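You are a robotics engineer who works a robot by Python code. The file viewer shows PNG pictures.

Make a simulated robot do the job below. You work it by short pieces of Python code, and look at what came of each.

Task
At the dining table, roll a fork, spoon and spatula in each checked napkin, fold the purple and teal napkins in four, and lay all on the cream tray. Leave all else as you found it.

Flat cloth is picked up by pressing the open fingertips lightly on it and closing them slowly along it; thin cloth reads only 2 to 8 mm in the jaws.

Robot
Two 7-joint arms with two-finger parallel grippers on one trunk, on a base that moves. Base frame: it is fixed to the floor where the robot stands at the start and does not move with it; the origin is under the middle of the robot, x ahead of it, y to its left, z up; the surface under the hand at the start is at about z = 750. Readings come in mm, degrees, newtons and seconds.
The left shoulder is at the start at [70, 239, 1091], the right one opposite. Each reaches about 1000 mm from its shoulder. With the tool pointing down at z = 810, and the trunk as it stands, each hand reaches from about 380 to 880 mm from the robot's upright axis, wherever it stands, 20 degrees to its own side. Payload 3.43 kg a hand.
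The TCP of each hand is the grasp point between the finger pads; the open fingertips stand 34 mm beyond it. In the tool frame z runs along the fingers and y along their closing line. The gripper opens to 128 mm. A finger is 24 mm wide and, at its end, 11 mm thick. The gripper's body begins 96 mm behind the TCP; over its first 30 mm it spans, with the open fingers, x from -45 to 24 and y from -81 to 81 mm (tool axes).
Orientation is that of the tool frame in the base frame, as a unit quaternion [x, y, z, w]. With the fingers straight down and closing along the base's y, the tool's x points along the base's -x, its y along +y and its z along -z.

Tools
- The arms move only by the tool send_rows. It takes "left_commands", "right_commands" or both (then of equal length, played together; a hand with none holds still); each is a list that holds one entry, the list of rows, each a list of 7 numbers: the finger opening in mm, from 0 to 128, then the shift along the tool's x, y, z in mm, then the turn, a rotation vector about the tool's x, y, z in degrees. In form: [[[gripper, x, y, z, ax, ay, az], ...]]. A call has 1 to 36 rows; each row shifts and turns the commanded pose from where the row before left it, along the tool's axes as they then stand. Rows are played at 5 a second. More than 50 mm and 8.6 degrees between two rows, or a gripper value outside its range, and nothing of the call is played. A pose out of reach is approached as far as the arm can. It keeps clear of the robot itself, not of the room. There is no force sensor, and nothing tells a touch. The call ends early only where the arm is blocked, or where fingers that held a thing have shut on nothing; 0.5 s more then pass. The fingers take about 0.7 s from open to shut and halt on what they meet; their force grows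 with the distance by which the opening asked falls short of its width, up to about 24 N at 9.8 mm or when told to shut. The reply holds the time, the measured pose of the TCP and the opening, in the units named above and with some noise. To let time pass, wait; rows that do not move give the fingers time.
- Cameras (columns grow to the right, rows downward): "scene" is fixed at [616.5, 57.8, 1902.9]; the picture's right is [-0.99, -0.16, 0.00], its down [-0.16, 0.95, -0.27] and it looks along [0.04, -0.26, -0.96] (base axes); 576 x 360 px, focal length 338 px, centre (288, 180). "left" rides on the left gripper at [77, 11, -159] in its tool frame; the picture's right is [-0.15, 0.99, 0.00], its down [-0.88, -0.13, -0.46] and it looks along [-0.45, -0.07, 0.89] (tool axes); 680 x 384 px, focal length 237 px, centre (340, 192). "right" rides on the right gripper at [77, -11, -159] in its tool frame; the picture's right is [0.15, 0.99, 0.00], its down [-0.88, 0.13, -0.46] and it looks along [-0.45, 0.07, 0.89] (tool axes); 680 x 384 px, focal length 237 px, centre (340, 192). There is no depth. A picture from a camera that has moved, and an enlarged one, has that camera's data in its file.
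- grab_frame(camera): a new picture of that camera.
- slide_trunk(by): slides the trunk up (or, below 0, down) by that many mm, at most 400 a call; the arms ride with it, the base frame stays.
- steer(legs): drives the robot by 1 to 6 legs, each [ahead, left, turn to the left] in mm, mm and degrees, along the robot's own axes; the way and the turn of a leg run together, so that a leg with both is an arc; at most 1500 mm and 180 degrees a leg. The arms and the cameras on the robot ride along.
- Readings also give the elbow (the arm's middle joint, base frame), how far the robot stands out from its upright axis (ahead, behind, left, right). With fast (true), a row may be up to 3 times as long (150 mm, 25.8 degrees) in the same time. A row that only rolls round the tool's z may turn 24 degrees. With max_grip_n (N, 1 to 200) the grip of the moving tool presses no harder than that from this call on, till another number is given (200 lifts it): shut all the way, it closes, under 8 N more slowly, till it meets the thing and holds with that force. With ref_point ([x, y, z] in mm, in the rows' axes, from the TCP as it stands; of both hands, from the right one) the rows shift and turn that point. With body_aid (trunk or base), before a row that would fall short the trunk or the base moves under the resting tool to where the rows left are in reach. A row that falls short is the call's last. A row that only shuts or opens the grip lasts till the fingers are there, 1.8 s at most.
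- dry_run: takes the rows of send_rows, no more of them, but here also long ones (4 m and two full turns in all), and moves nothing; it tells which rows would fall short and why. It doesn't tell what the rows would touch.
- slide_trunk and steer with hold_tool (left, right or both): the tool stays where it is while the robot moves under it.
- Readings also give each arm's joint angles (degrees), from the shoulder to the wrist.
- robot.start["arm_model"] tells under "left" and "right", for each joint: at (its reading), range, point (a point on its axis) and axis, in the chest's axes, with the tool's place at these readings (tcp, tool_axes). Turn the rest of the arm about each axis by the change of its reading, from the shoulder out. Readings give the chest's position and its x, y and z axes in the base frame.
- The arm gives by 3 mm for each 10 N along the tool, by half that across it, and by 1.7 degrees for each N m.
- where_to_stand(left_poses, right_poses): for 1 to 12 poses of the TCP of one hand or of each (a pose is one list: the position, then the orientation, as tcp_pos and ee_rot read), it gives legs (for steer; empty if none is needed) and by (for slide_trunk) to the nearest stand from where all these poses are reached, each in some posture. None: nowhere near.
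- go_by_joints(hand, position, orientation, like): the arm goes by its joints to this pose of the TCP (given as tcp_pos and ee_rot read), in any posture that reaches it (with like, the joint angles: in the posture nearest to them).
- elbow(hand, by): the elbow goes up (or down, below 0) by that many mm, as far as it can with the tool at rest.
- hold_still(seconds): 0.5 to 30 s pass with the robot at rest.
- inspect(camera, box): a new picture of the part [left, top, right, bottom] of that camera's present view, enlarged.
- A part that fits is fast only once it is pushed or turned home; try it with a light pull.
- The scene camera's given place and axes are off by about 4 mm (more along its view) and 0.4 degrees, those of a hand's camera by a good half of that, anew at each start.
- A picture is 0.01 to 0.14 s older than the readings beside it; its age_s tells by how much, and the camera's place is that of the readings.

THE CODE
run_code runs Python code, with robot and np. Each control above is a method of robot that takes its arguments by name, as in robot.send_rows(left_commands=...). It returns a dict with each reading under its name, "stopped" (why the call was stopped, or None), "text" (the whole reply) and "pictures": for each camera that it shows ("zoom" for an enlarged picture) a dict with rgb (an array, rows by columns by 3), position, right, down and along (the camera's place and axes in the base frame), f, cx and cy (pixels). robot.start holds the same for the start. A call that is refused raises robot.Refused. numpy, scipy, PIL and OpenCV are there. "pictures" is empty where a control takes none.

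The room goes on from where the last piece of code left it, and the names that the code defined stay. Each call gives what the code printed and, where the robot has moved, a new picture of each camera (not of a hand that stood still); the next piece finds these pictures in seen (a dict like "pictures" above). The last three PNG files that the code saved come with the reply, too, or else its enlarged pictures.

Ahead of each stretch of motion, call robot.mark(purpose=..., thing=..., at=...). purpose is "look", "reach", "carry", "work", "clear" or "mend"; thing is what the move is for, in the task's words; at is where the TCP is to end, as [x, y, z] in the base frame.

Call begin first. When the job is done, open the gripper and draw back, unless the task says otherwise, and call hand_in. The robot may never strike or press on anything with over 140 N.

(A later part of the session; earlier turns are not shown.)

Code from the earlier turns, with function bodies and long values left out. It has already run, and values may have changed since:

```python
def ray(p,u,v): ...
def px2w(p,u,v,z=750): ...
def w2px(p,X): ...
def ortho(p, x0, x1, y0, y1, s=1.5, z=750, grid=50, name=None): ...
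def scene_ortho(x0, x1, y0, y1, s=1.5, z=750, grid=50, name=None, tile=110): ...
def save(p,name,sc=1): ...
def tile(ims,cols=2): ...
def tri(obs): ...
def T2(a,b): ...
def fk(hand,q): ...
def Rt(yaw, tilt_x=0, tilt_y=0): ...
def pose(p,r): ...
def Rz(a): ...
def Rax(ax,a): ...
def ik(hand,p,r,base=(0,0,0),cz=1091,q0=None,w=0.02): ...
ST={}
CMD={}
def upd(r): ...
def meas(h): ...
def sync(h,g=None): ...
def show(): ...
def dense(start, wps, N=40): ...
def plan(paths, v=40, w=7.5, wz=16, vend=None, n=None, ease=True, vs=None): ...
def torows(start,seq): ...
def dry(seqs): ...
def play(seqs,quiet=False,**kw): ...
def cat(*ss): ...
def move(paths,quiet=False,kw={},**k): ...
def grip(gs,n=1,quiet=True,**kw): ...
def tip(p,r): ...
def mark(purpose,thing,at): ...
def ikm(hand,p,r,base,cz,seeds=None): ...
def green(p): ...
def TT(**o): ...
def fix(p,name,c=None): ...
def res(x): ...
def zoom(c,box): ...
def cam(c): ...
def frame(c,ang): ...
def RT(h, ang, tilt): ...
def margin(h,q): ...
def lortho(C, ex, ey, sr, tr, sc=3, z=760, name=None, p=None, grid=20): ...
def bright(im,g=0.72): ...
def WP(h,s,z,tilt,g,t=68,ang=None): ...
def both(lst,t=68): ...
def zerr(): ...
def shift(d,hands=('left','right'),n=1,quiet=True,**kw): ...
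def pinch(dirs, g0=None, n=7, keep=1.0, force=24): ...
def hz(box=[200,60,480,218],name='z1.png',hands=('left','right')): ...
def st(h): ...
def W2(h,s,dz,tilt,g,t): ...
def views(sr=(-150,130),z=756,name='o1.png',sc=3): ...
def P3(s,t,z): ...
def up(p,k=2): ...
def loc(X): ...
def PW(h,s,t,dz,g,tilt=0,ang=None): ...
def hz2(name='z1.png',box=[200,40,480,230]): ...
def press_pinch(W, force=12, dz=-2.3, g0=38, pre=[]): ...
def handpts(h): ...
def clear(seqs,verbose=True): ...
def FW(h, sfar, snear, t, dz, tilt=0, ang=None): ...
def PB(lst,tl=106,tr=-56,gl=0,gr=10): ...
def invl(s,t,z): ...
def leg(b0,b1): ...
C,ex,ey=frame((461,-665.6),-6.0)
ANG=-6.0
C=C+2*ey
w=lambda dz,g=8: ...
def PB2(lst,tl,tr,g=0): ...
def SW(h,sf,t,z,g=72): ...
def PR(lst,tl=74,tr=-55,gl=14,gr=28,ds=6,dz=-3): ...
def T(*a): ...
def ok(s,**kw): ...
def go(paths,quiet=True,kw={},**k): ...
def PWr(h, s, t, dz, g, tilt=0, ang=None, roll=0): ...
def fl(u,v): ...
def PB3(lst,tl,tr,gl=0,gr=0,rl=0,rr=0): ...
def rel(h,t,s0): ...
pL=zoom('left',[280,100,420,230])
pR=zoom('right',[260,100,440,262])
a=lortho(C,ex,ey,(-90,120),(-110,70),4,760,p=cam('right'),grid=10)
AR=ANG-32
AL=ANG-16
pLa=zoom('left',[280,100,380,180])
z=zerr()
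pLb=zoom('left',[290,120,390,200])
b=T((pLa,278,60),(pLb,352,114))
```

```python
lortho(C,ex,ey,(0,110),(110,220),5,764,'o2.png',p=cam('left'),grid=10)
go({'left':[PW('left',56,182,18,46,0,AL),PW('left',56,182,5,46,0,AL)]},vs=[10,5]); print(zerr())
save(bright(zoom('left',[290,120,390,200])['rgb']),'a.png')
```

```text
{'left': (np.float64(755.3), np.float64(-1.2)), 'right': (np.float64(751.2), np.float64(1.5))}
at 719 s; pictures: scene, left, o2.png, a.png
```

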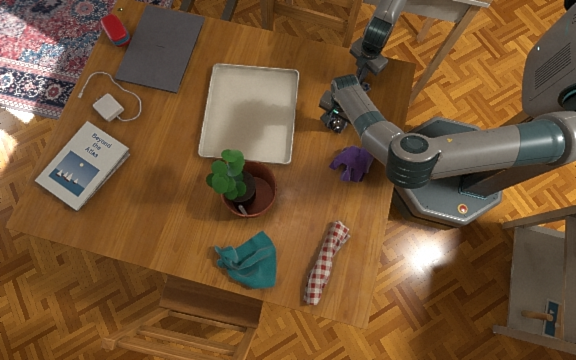

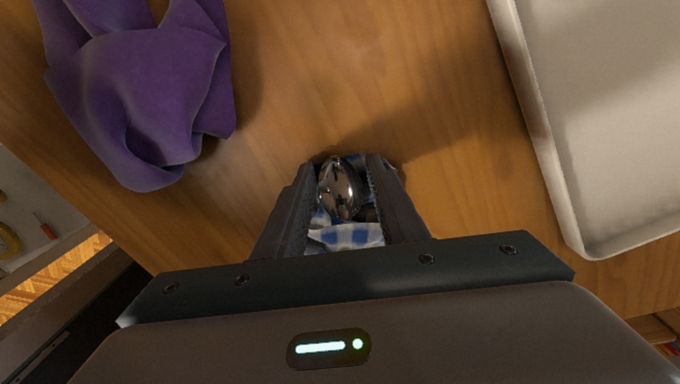

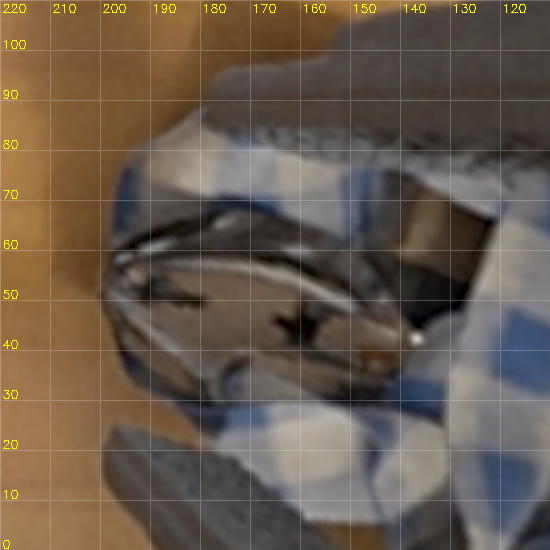

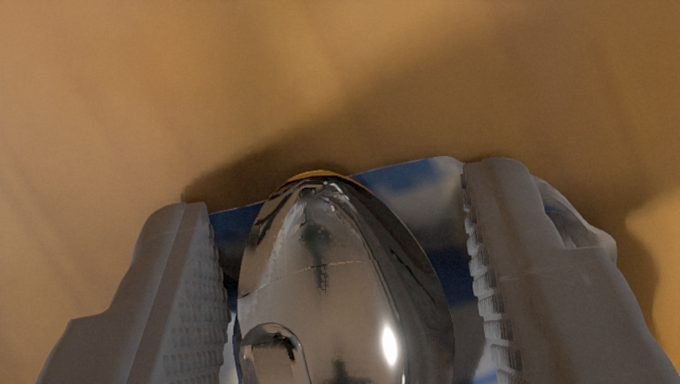

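```python
play(plan({'left':[PW('left',53.5,182,5,16,0,AL)]},n=7),quiet=True,max_grip_n=14); print(ST['left_opening'])
ux=np.array([np.sin(np.radians(15)),np.cos(np.radians(15))])
mark('mend','spoon',PW('left',53.5+55*ux[0],182+55*ux[1],12,16,0,AL)[0])
go({'left':[PW('left',54.5,186,9,16,0,AL),PW('left',53.5+55*ux[0],182+55*ux[1],12,16,0,AL)]},vs=[4,8]); print(ST['left_opening'],ST['right_opening'],loc(np.array(ST['left_tcp_pos'])),loc(CMD['left'][0]),loc(np.array(ST['right_tcp_pos'])))
save(tile([bright(zoom('left',[260,130,420,262])['rgb']),bright(zoom('right',[260,130,440,262])['rgb'])]),'a.png')
```

```text
37.3
37.3 4.0 [ 67.4 235.7  45.9] [ 67.7 235.1  47.5] [  5.2 -32.4  35.2]
at 731 s; pictures: scene, left, a.png
```

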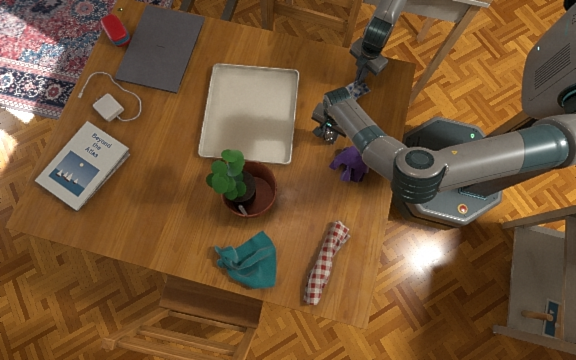

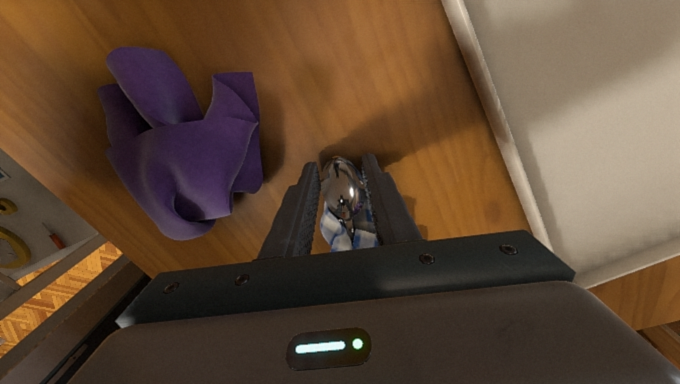

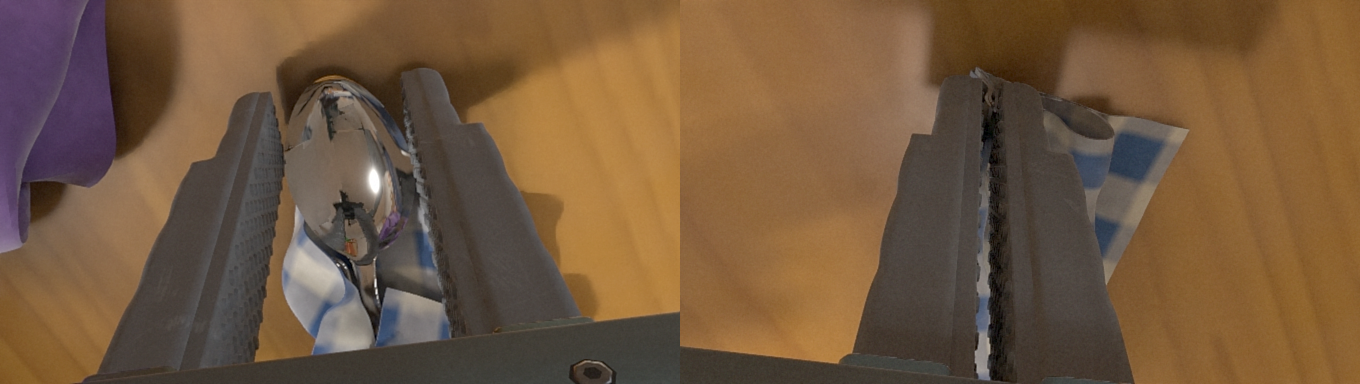

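```python
ux2=np.array([np.sin(np.radians(19)),np.cos(np.radians(19))])
p0=np.array([67.7,235.1]); p1=p0+95*ux2
s=plan({'left':[PW('left',p1[0],p1[1],26,16,0,AL-2)]},v=10); ok(s); clear(s); play(s,quiet=True); print(ST['left_opening'],ST['right_opening'],loc(np.array(ST['left_tcp_pos'])),loc(CMD['left'][0]),loc(np.array(ST['right_tcp_pos'])))
save(tile([bright(zoom('left',[260,130,420,262])['rgb']),bright(zoom('right',[260,130,440,262])['rgb'])]),'a.png')
save(bright(zoom('scene',[300,70,400,160])['rgb']),'b.png')
```

```text
{'left': {'pot': 97, 'leaves': 109, 'body_z': 144}}
36.6 4.0 [ 99.2 324.6  59.7] [ 98.6 324.9  61.5] [  5.2 -32.   35.3]
at 734 s; pictures: scene, left, a.png, b.png
```

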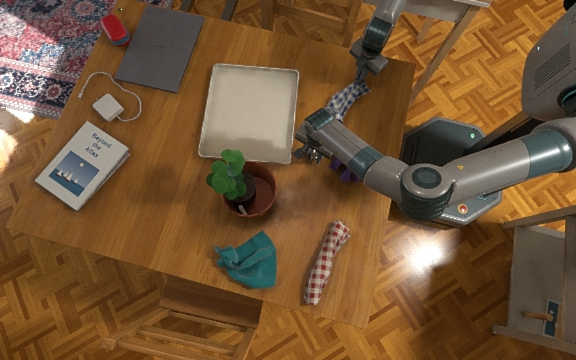

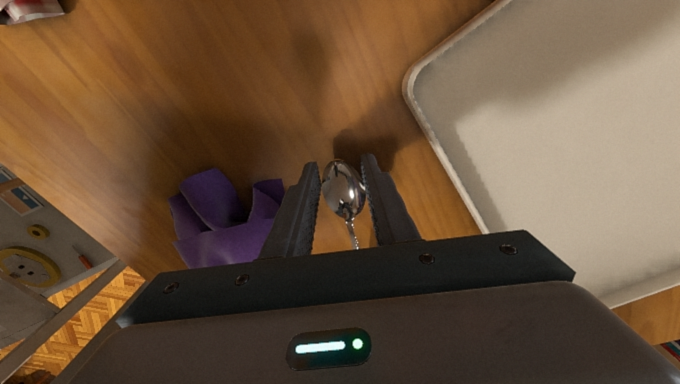

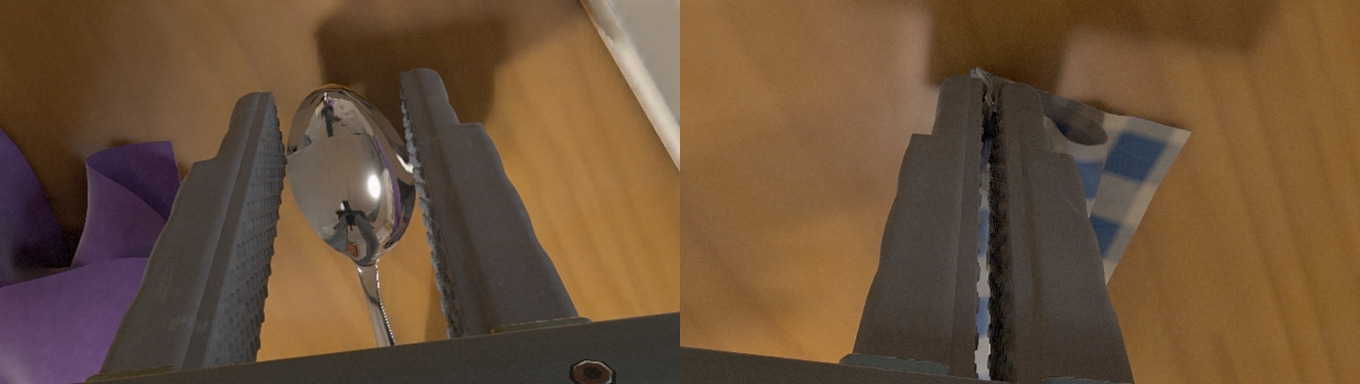

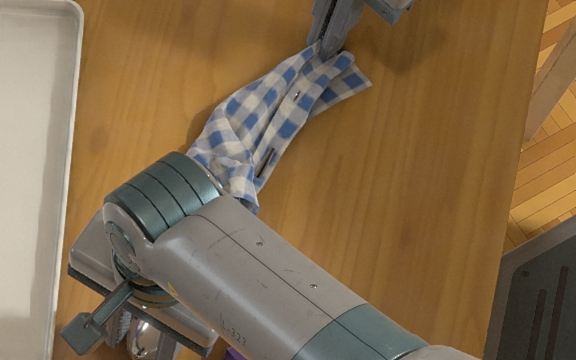

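```python
go({'right':[PW('right',-18,-88,5,0,0,AR+6)],'left':[PW('left',104,332,34,16,0,AL-2)]},v=10)
save(bright(zoom('scene',[300,70,400,160])['rgb']),'b.png')
save(bright(zoom('left',[260,130,420,262])['rgb']),'a.png'); print(ST['left_opening'],ST['right_opening'])
```

```text
36.3 3.6
at 741 s; pictures: scene, right, left, b.png, a.png
```

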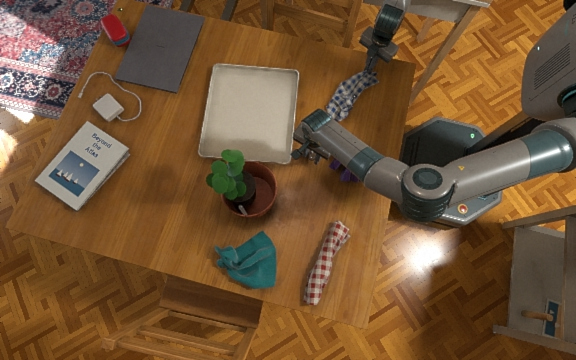

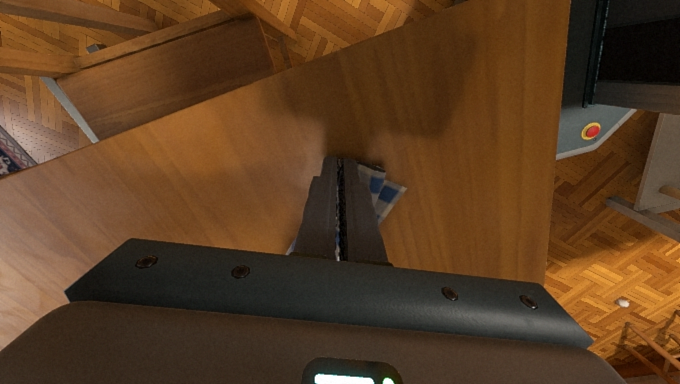

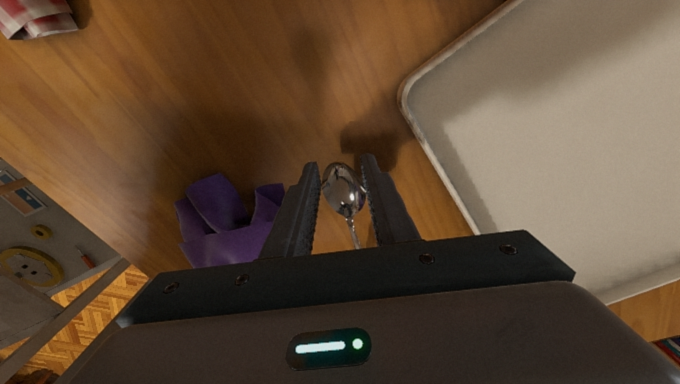

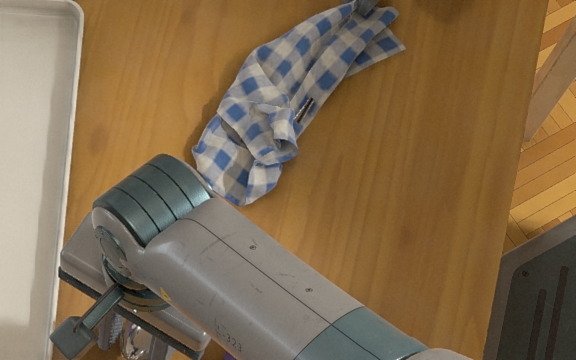

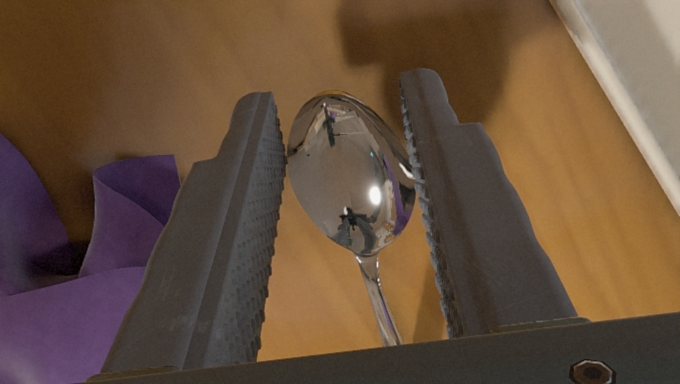

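```python
mark('mend','spoon',PW('left',128,305,4,16,0,ANG-7)[0])
s=plan({'left':[PW('left',126,322,26,16,0,ANG-9),PW('left',128,305,10,16,0,ANG-7),PW('left',128,305,3.5,16,0,ANG-7)]},vs=[10,10,4]); ok(s); clear(s); play(s,quiet=True); print(zerr())
s=plan({'left':[PW('left',128,305,3.5,48,0,ANG-7),PW('left',126,302,34,50,0,ANG-7),PW('left',70,180,75,50,0,ANG-20),PW('left',30,110,66,50,0,ANG-25)],
        'right':[PW('right',-18,-88,3,24,0,AR+6),PW('right',-18,-88,32,30,0,AR+6),PW('right',-28,-88,52,50,0,AR+4),PW('right',-36,-80,62,60,0,AR+2)]},vs=[2,12,30,18]); ok(s); clear(s); play(s,quiet=True)
a=lortho(C,ex,ey,(-120,120),(-130,50),4,760,p=cam('right'),grid=10); b=lortho(C,ex,ey,(-120,120),(10,190),4,760,p=cam('left'),grid=10); save(tile([b,a]),'o2.png')
pL=zoom('left',[270,100,430,262]); pR=zoom('right',[260,120,440,262]); save(tile([bright(pL['rgb']),bright(pR['rgb'])]),'z1.png')
```

```text
{'left': {'pot': 78, 'leaves': 94, 'body_z': 135}}
{'left': (np.float64(755.6), np.float64(0.6)), 'right': (np.float64(753.2), np.float64(0.0))}
{'left': {'pot': 78, 'leaves': 100, 'body_z': 135}, 'right': {'pot': 526, 'leaves': 545, 'body_z': 132}}
at 746 s; pictures: scene, right, left, o2.png, z1.png
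```

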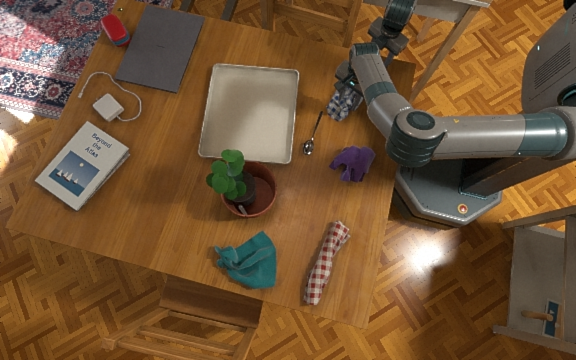

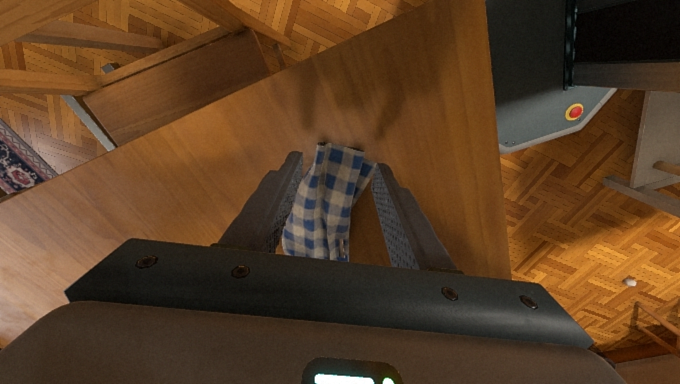

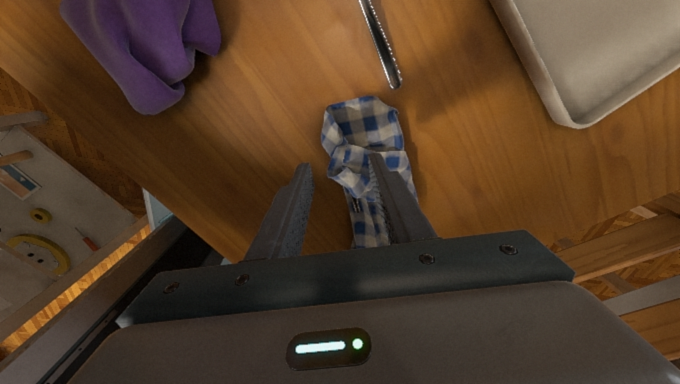

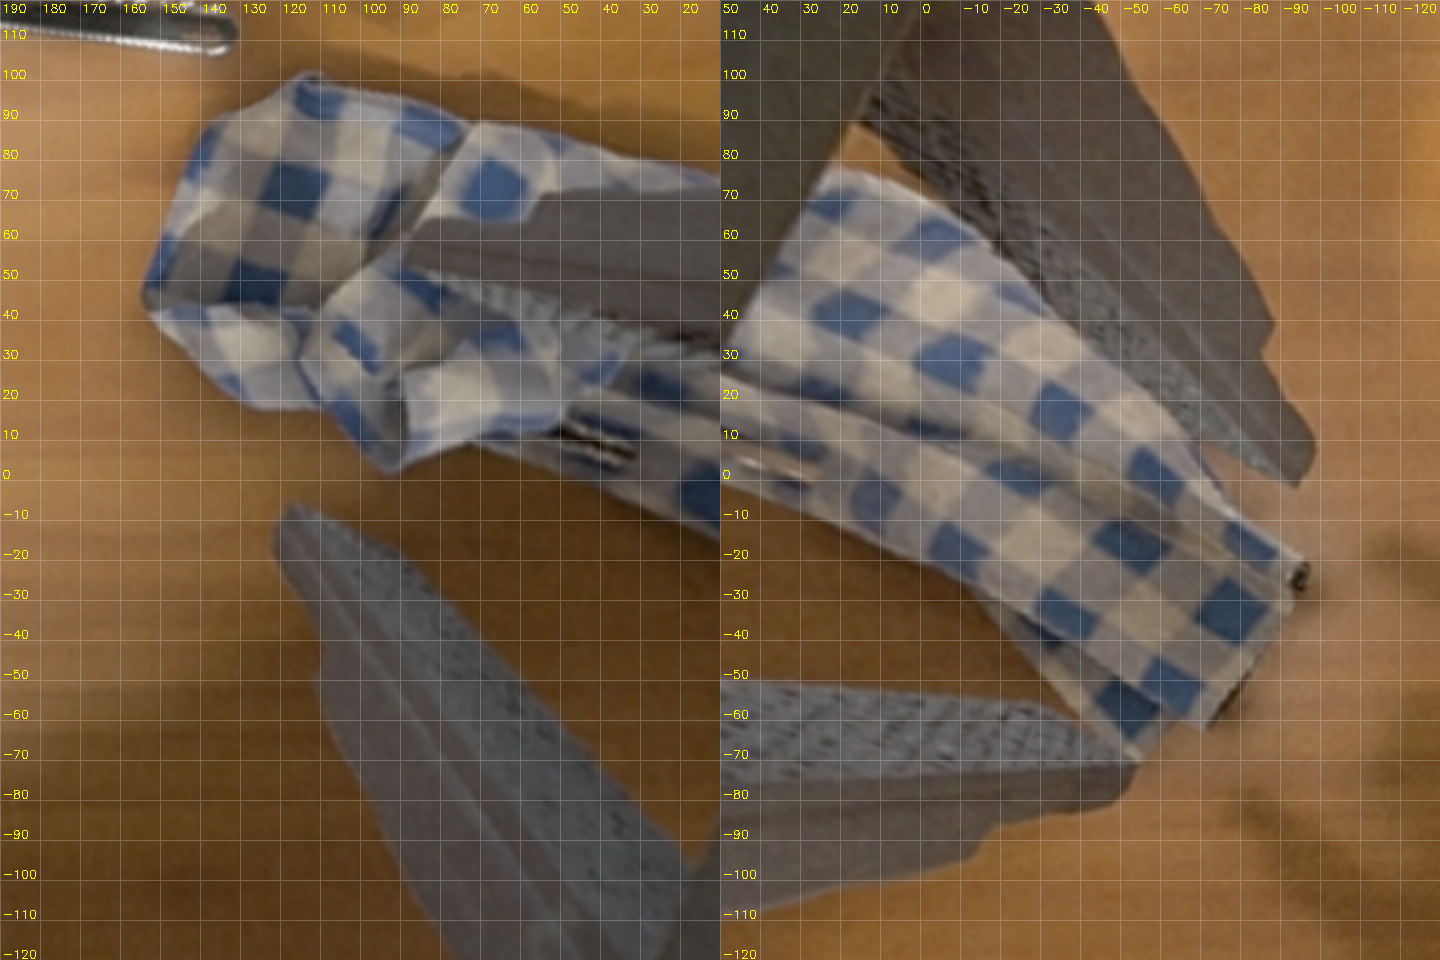

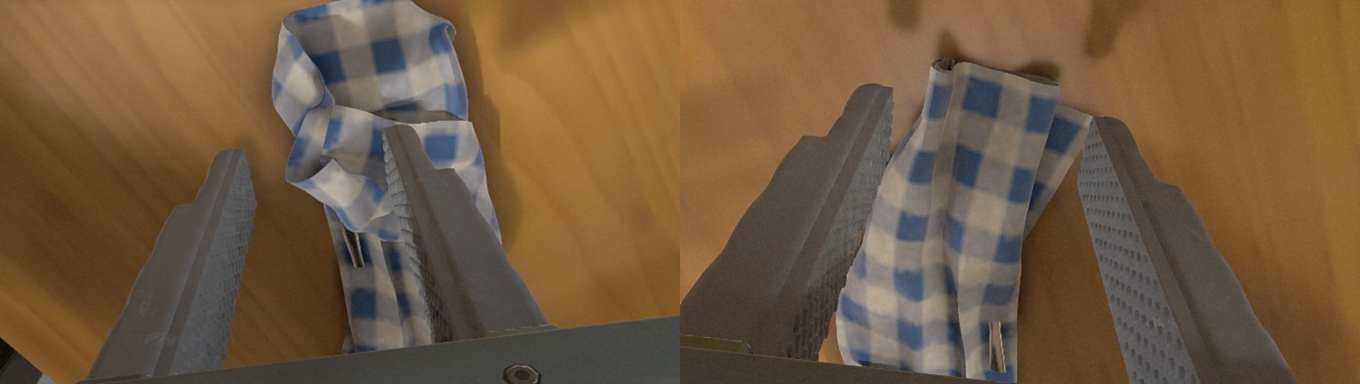

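```python
pL=zoom('left',[315,90,425,210]); pR=zoom('right',[300,130,400,220]); save(tile([bright(pL['rgb']),bright(pR['rgb'])]),'z1.png')
save(bright(zoom('scene',[322,88,362,124])['rgb']),'b.png')
```

```text
at 746 s; pictures: z1.png, b.png
```

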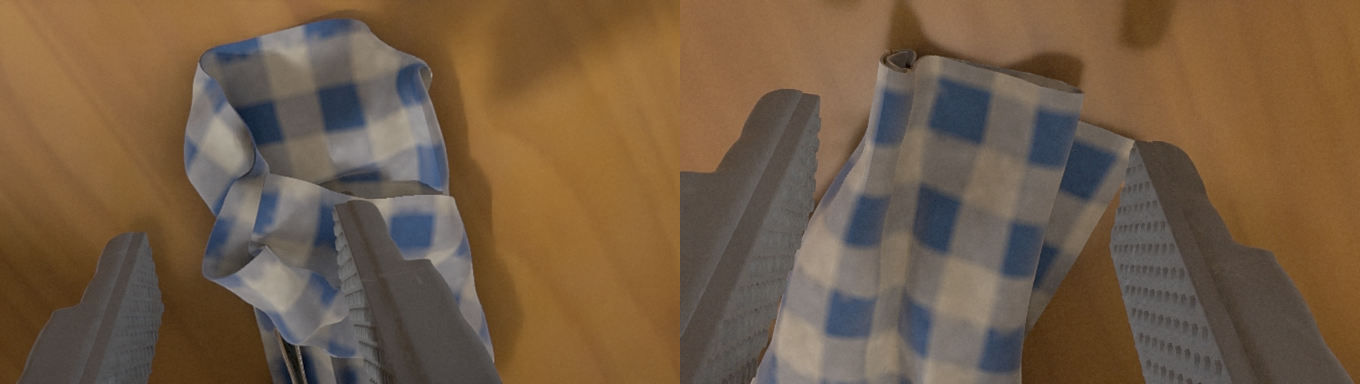

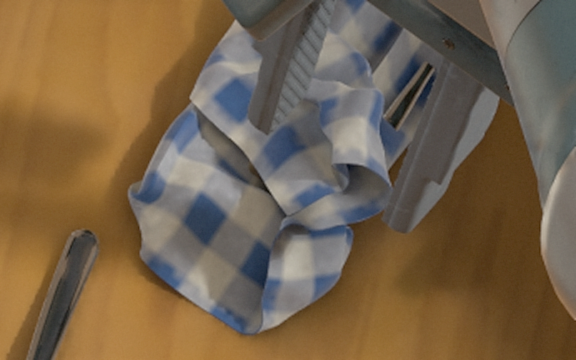

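```python
import inspect as _i
print(C,ex,ey,ANG)
print(CMD)
ps=robot.grab_frame(camera='scene')['pictures']['scene']
pl=robot.grab_frame(camera='left')['pictures']['left']
pr=robot.grab_frame(camera='right')['pictures']['right']
from PIL import Image
Image.fromarray(ps['rgb']).resize((1152,720)).save('/tmp/s.png')
Image.fromarray(pl['rgb']).resize((1360,768)).save('/tmp/l.png')
Image.fromarray(pr['rgb']).resize((1360,768)).save('/tmp/r.png')
```

```text
[ 461.20905693 -663.61095621    0.        ] [ 0.9945219  -0.10452846  0.        ] [0.10452846 0.9945219  0.        ] -6.0
{'left': [array([ 502.54284475, -557.34940162,  851.5       ]), Rotation.from_matrix(array([[ 0.51503807,  0.8571673 ,  0.        ],
                            [ 0.8571673 , -0.51503807,  0.        ],
                            [ 0.        ,  0.        , -1.        ]])), 50.0], 'right': [array([ 417.04399163, -739.40968316,  844.2       ]), Rotation.from_matrix(array([[-0.58778525, -0.80901699,  0.        ],
                            [-0.80901699,  0.58778525,  0.        ],
                            [-0.        ,  0.        , -1.        ]])), 60.0]}
at 746 s; pictures: s.png, l.png, r.png
```

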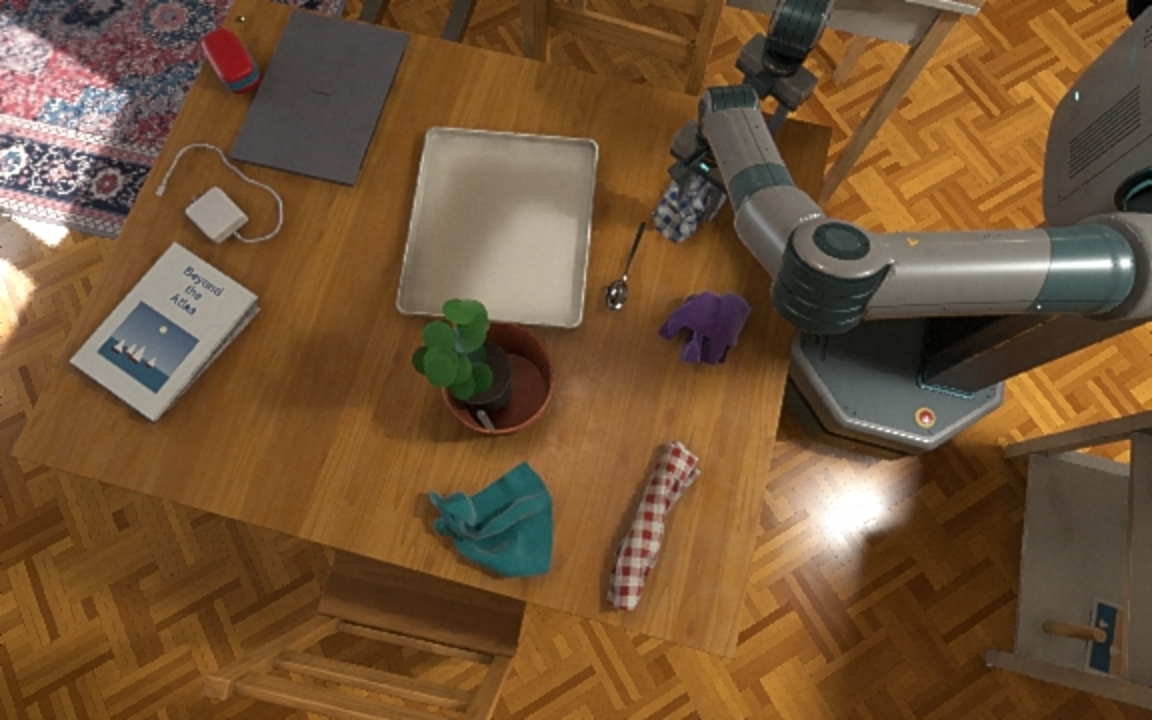

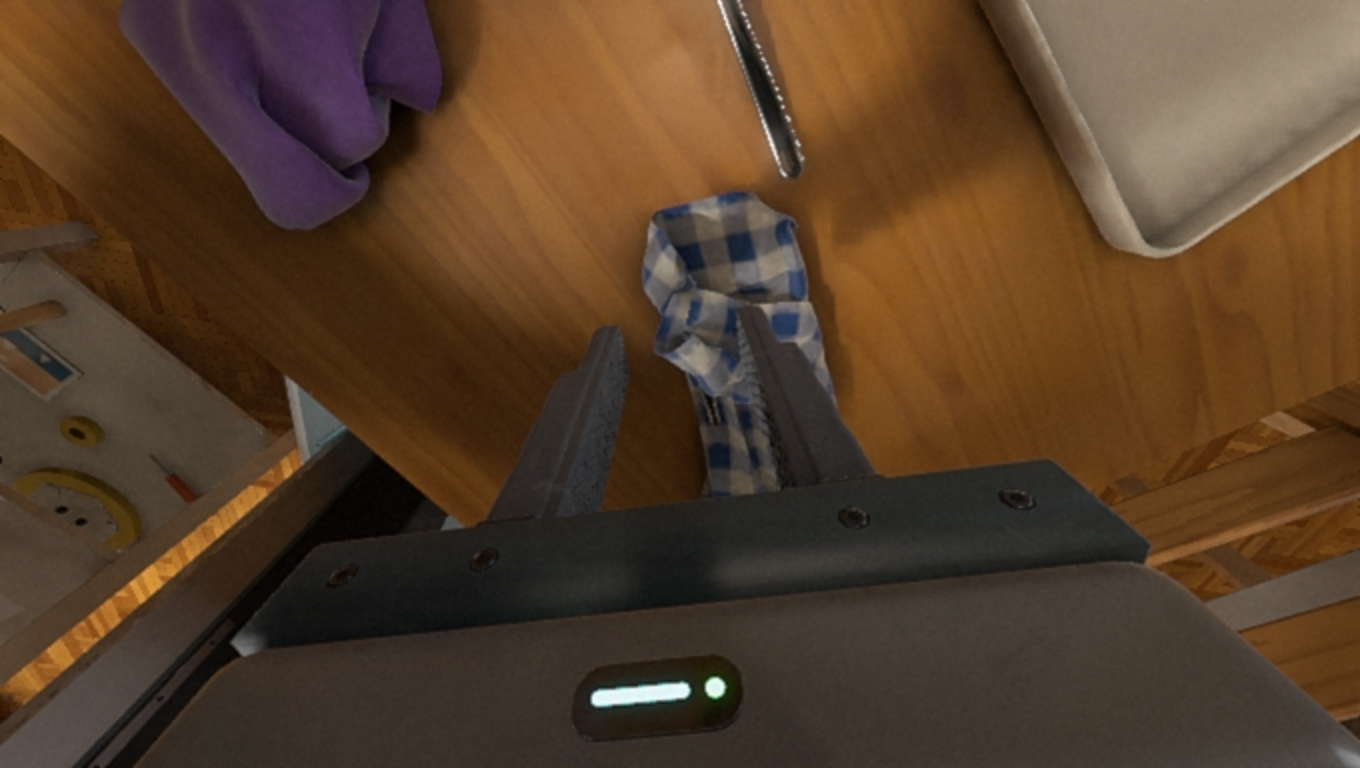

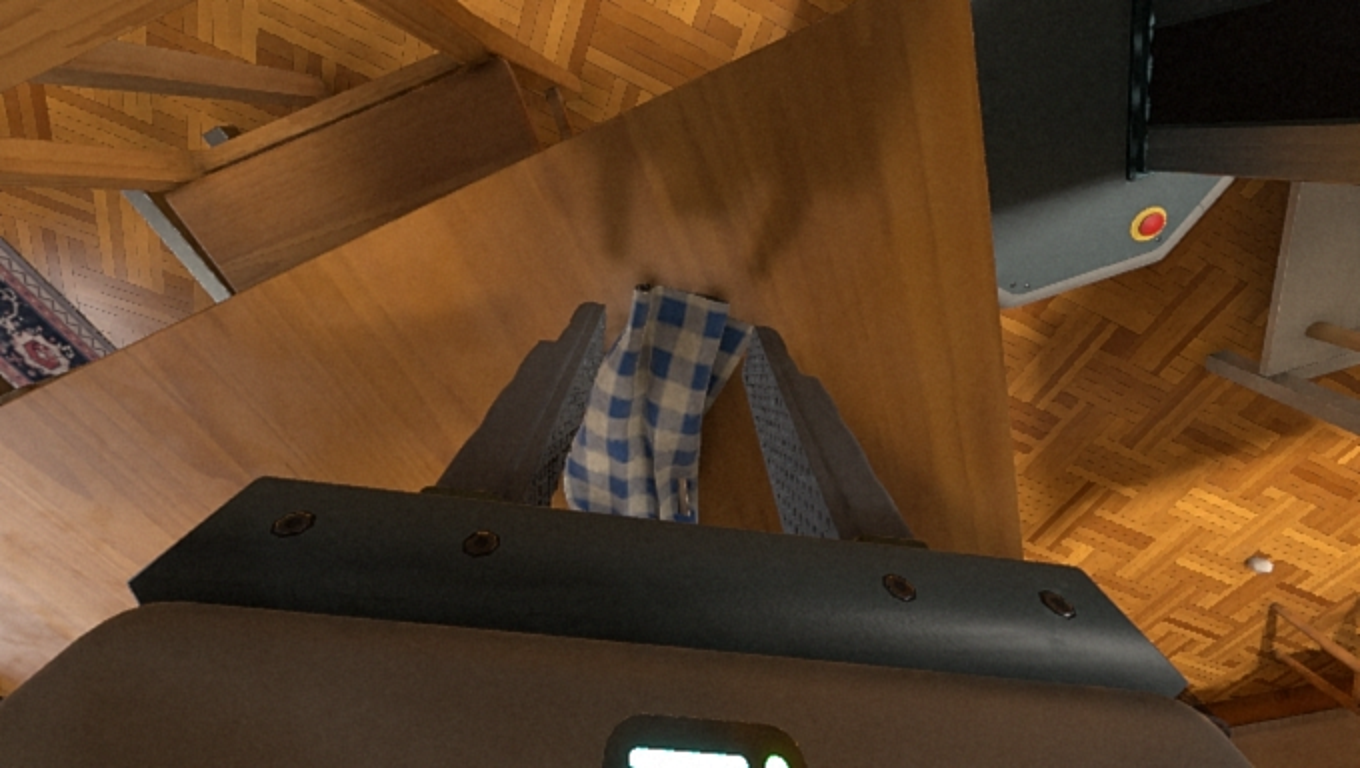

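```python
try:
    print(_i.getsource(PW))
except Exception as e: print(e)
import dis
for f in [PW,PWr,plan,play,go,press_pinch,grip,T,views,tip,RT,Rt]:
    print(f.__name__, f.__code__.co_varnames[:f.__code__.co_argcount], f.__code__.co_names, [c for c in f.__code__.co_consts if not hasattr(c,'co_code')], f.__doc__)
zl=zoom('left',[290,70,450,260]); zr=zoom('right',[260,120,420,280])
save(zl,'a.png'); save(zr,'b.png')
print(zl['rgb'].shape, zr['rgb'].shape)
```

```text
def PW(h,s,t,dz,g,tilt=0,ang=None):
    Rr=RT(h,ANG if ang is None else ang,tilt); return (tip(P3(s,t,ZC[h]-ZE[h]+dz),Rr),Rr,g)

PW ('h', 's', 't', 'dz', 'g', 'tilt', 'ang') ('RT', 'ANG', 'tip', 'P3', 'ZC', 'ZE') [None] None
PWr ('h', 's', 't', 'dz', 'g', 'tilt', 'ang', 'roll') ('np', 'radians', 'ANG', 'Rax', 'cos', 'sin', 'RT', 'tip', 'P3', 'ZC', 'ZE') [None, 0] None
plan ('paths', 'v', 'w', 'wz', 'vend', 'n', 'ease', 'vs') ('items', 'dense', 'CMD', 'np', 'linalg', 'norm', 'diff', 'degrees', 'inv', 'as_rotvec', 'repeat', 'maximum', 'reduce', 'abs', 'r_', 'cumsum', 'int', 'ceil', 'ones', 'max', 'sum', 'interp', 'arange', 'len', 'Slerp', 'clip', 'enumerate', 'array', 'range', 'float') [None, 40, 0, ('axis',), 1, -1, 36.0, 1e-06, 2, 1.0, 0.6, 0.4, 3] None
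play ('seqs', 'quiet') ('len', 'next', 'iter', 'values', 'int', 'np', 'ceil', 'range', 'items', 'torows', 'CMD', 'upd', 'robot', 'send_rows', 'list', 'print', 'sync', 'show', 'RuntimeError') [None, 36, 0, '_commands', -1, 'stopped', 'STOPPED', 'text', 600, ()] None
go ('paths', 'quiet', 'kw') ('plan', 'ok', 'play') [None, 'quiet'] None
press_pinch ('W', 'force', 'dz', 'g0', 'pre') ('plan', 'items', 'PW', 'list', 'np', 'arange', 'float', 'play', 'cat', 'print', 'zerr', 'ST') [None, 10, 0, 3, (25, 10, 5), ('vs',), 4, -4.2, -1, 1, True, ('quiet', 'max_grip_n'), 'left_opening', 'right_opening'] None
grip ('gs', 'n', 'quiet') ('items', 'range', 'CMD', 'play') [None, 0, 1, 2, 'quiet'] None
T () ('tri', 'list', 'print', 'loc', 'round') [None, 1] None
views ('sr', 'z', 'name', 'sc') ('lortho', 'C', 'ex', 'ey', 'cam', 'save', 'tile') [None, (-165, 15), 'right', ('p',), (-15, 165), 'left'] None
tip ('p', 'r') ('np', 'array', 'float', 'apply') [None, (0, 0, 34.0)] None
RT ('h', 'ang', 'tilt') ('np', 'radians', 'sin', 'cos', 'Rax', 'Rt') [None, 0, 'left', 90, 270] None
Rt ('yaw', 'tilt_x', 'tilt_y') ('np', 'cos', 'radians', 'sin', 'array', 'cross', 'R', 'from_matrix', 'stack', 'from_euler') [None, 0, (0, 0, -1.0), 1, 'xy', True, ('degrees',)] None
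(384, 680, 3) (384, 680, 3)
at 746 s; pictures: a.png, b.png
```

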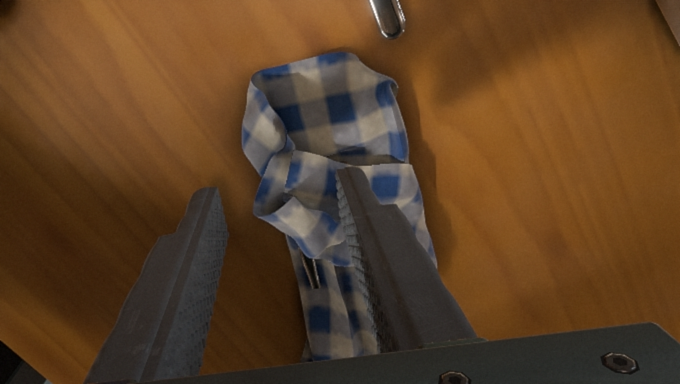

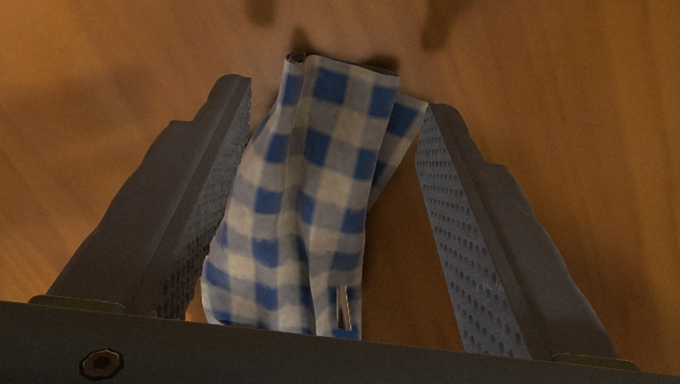

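```python
zl=zoom('left',[290,140,410,210]); zr=zoom('right',[300,135,420,203])
Image.fromarray(bright(zl['rgb'])).resize((1360,768),Image.BICUBIC).save('/tmp/a.png')
Image.fromarray(bright(zr['rgb'])).resize((1360,768),Image.BICUBIC).save('/tmp/b.png')
zs=zoom('scene',[305,70,385,130])
Image.fromarray(bright(zs['rgb'])).resize((1152,720),Image.BICUBIC).save('/tmp/c.png')
```

```text
at 746 s; pictures: a.png, b.png, c.png
```

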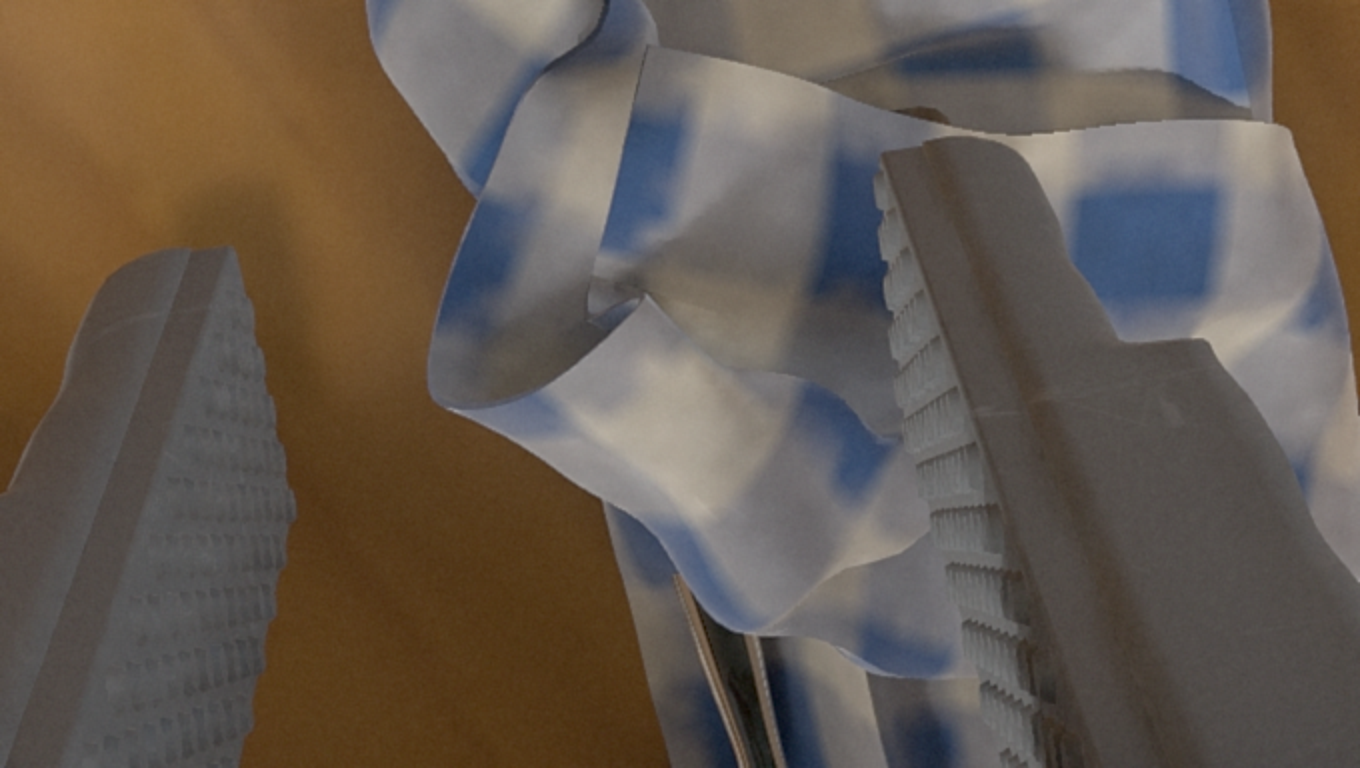

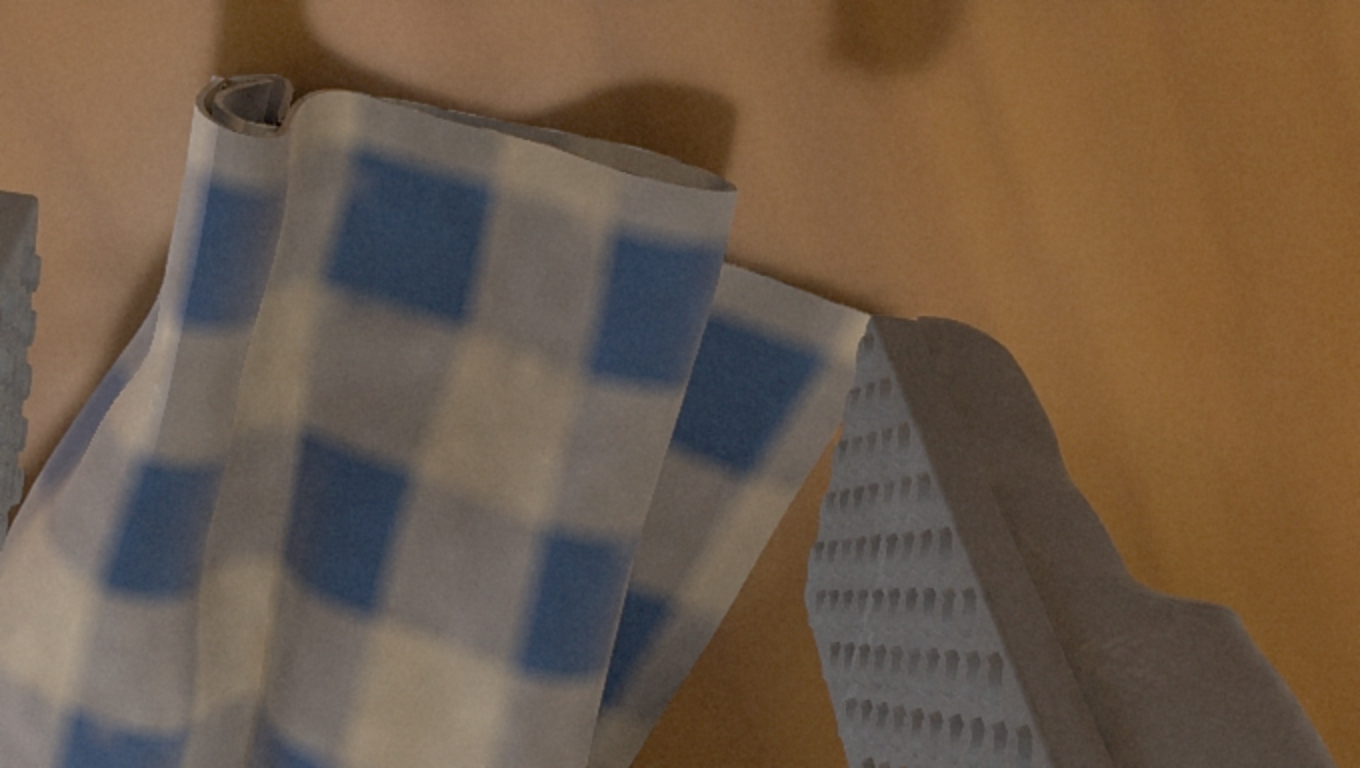

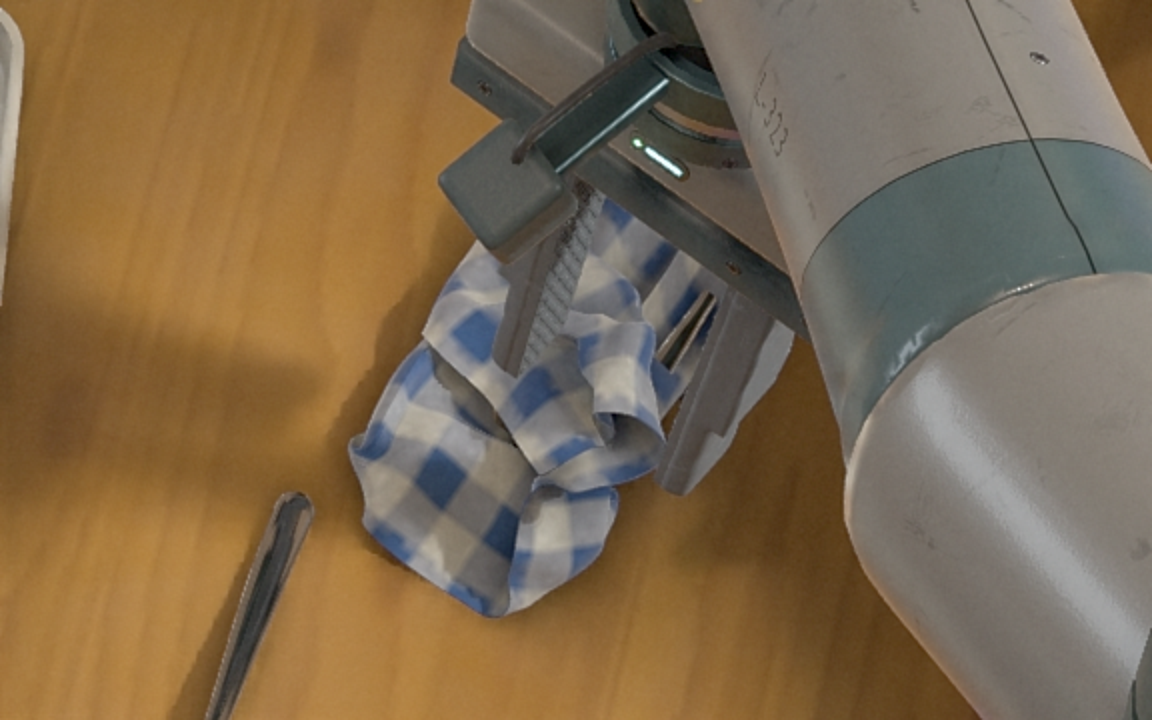

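```python
for a,b in [((645,295),(596,415)),((435,395),(665,440)),((648,45),(540,475)),((1290,125),(424,333)),((755,632),(652,327)),((870,675),(638,293))]:
    T((zl,a[0]/2,a[1]/2),(zs,b[0]/2,b[1]/2))
for u,v in [(870,315),(725,262),(640,765),(735,190),(205,80),(600,765)]:
    print((u,v),[loc(px2w(zr,u/2,v/2,z)).round(1) for z in (751,765)])
print(ST.keys())
print(ST['left_joints'] if 'left_joints' in ST else '')
```

```text
[29.8 97.2 33.8] [1.7 1.7]
[ 7.1 98.5 31. ] [1.7 1.7]
[ 41.4 114.5  22.1] [1.4 1.4]
[87.3 77.5 26.3] [1.7 1.7]
[17.9 55.9 22.2] [0.7 0.7]
[24.3 42.  16.7] [0.6 0.6]
(870, 315) [array([-70.8, -51.3,   1. ]), array([-70.5, -56.9,  15. ])]
(725, 262) [array([-59.3, -61.6,   1. ]), array([-59.7, -66.6,  15. ])]
(640, 765) [array([-33. , -11.9,   1. ]), array([-34.8, -19.7,  15. ])]
(735, 190) [array([-62.5, -68.1,   1. ]), array([-62.7, -72.7,  15. ])]
(205, 80) [array([-19.6, -96.2,   1. ]), array([-22.2, -99.2,  15. ])]
(600, 765) [array([-29.1, -13.5,   1. ]), array([-31.1, -21.1,  15. ])]
dict_keys(['stopped', 'time', 'left_tcp_pos', 'left_ee_rot', 'left_opening', 'left_joint angles', 'left_elbow', 'right_tcp_pos', 'right_ee_rot', 'right_opening', 'right_joint angles', 'right_elbow', 'trunk travel left (down, up)', 'robot x, y, heading', 'stands out', 'chest position', 'chest axes', 'arm_model', "left joints allow a turn about the tool's z of", "right joints allow a turn about the tool's z of", 'stopped in row 7 (left hand)', 'right hand out of reach, approached as far as the arm can'])
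at 746 s; pictures: none, as the robot has not moved
```

```python
mark('mend','blue checked napkin',P3(18,87,808))
s=plan({'left':[PW('left',19,92,44,42,0,ANG-8),PW('left',18,87,23,42,0,ANG-5)]},vs=[20,12])
ok(s); play(s,quiet=True)
zl=zoom('left',[280,110,420,230]); save(bright(zl['rgb']),'a.png',2)
zs=zoom('scene',[305,70,385,130]); save(bright(zs['rgb']),'b.png',2)
```

```text
at 748 s; pictures: scene, left, a.png, b.png
```

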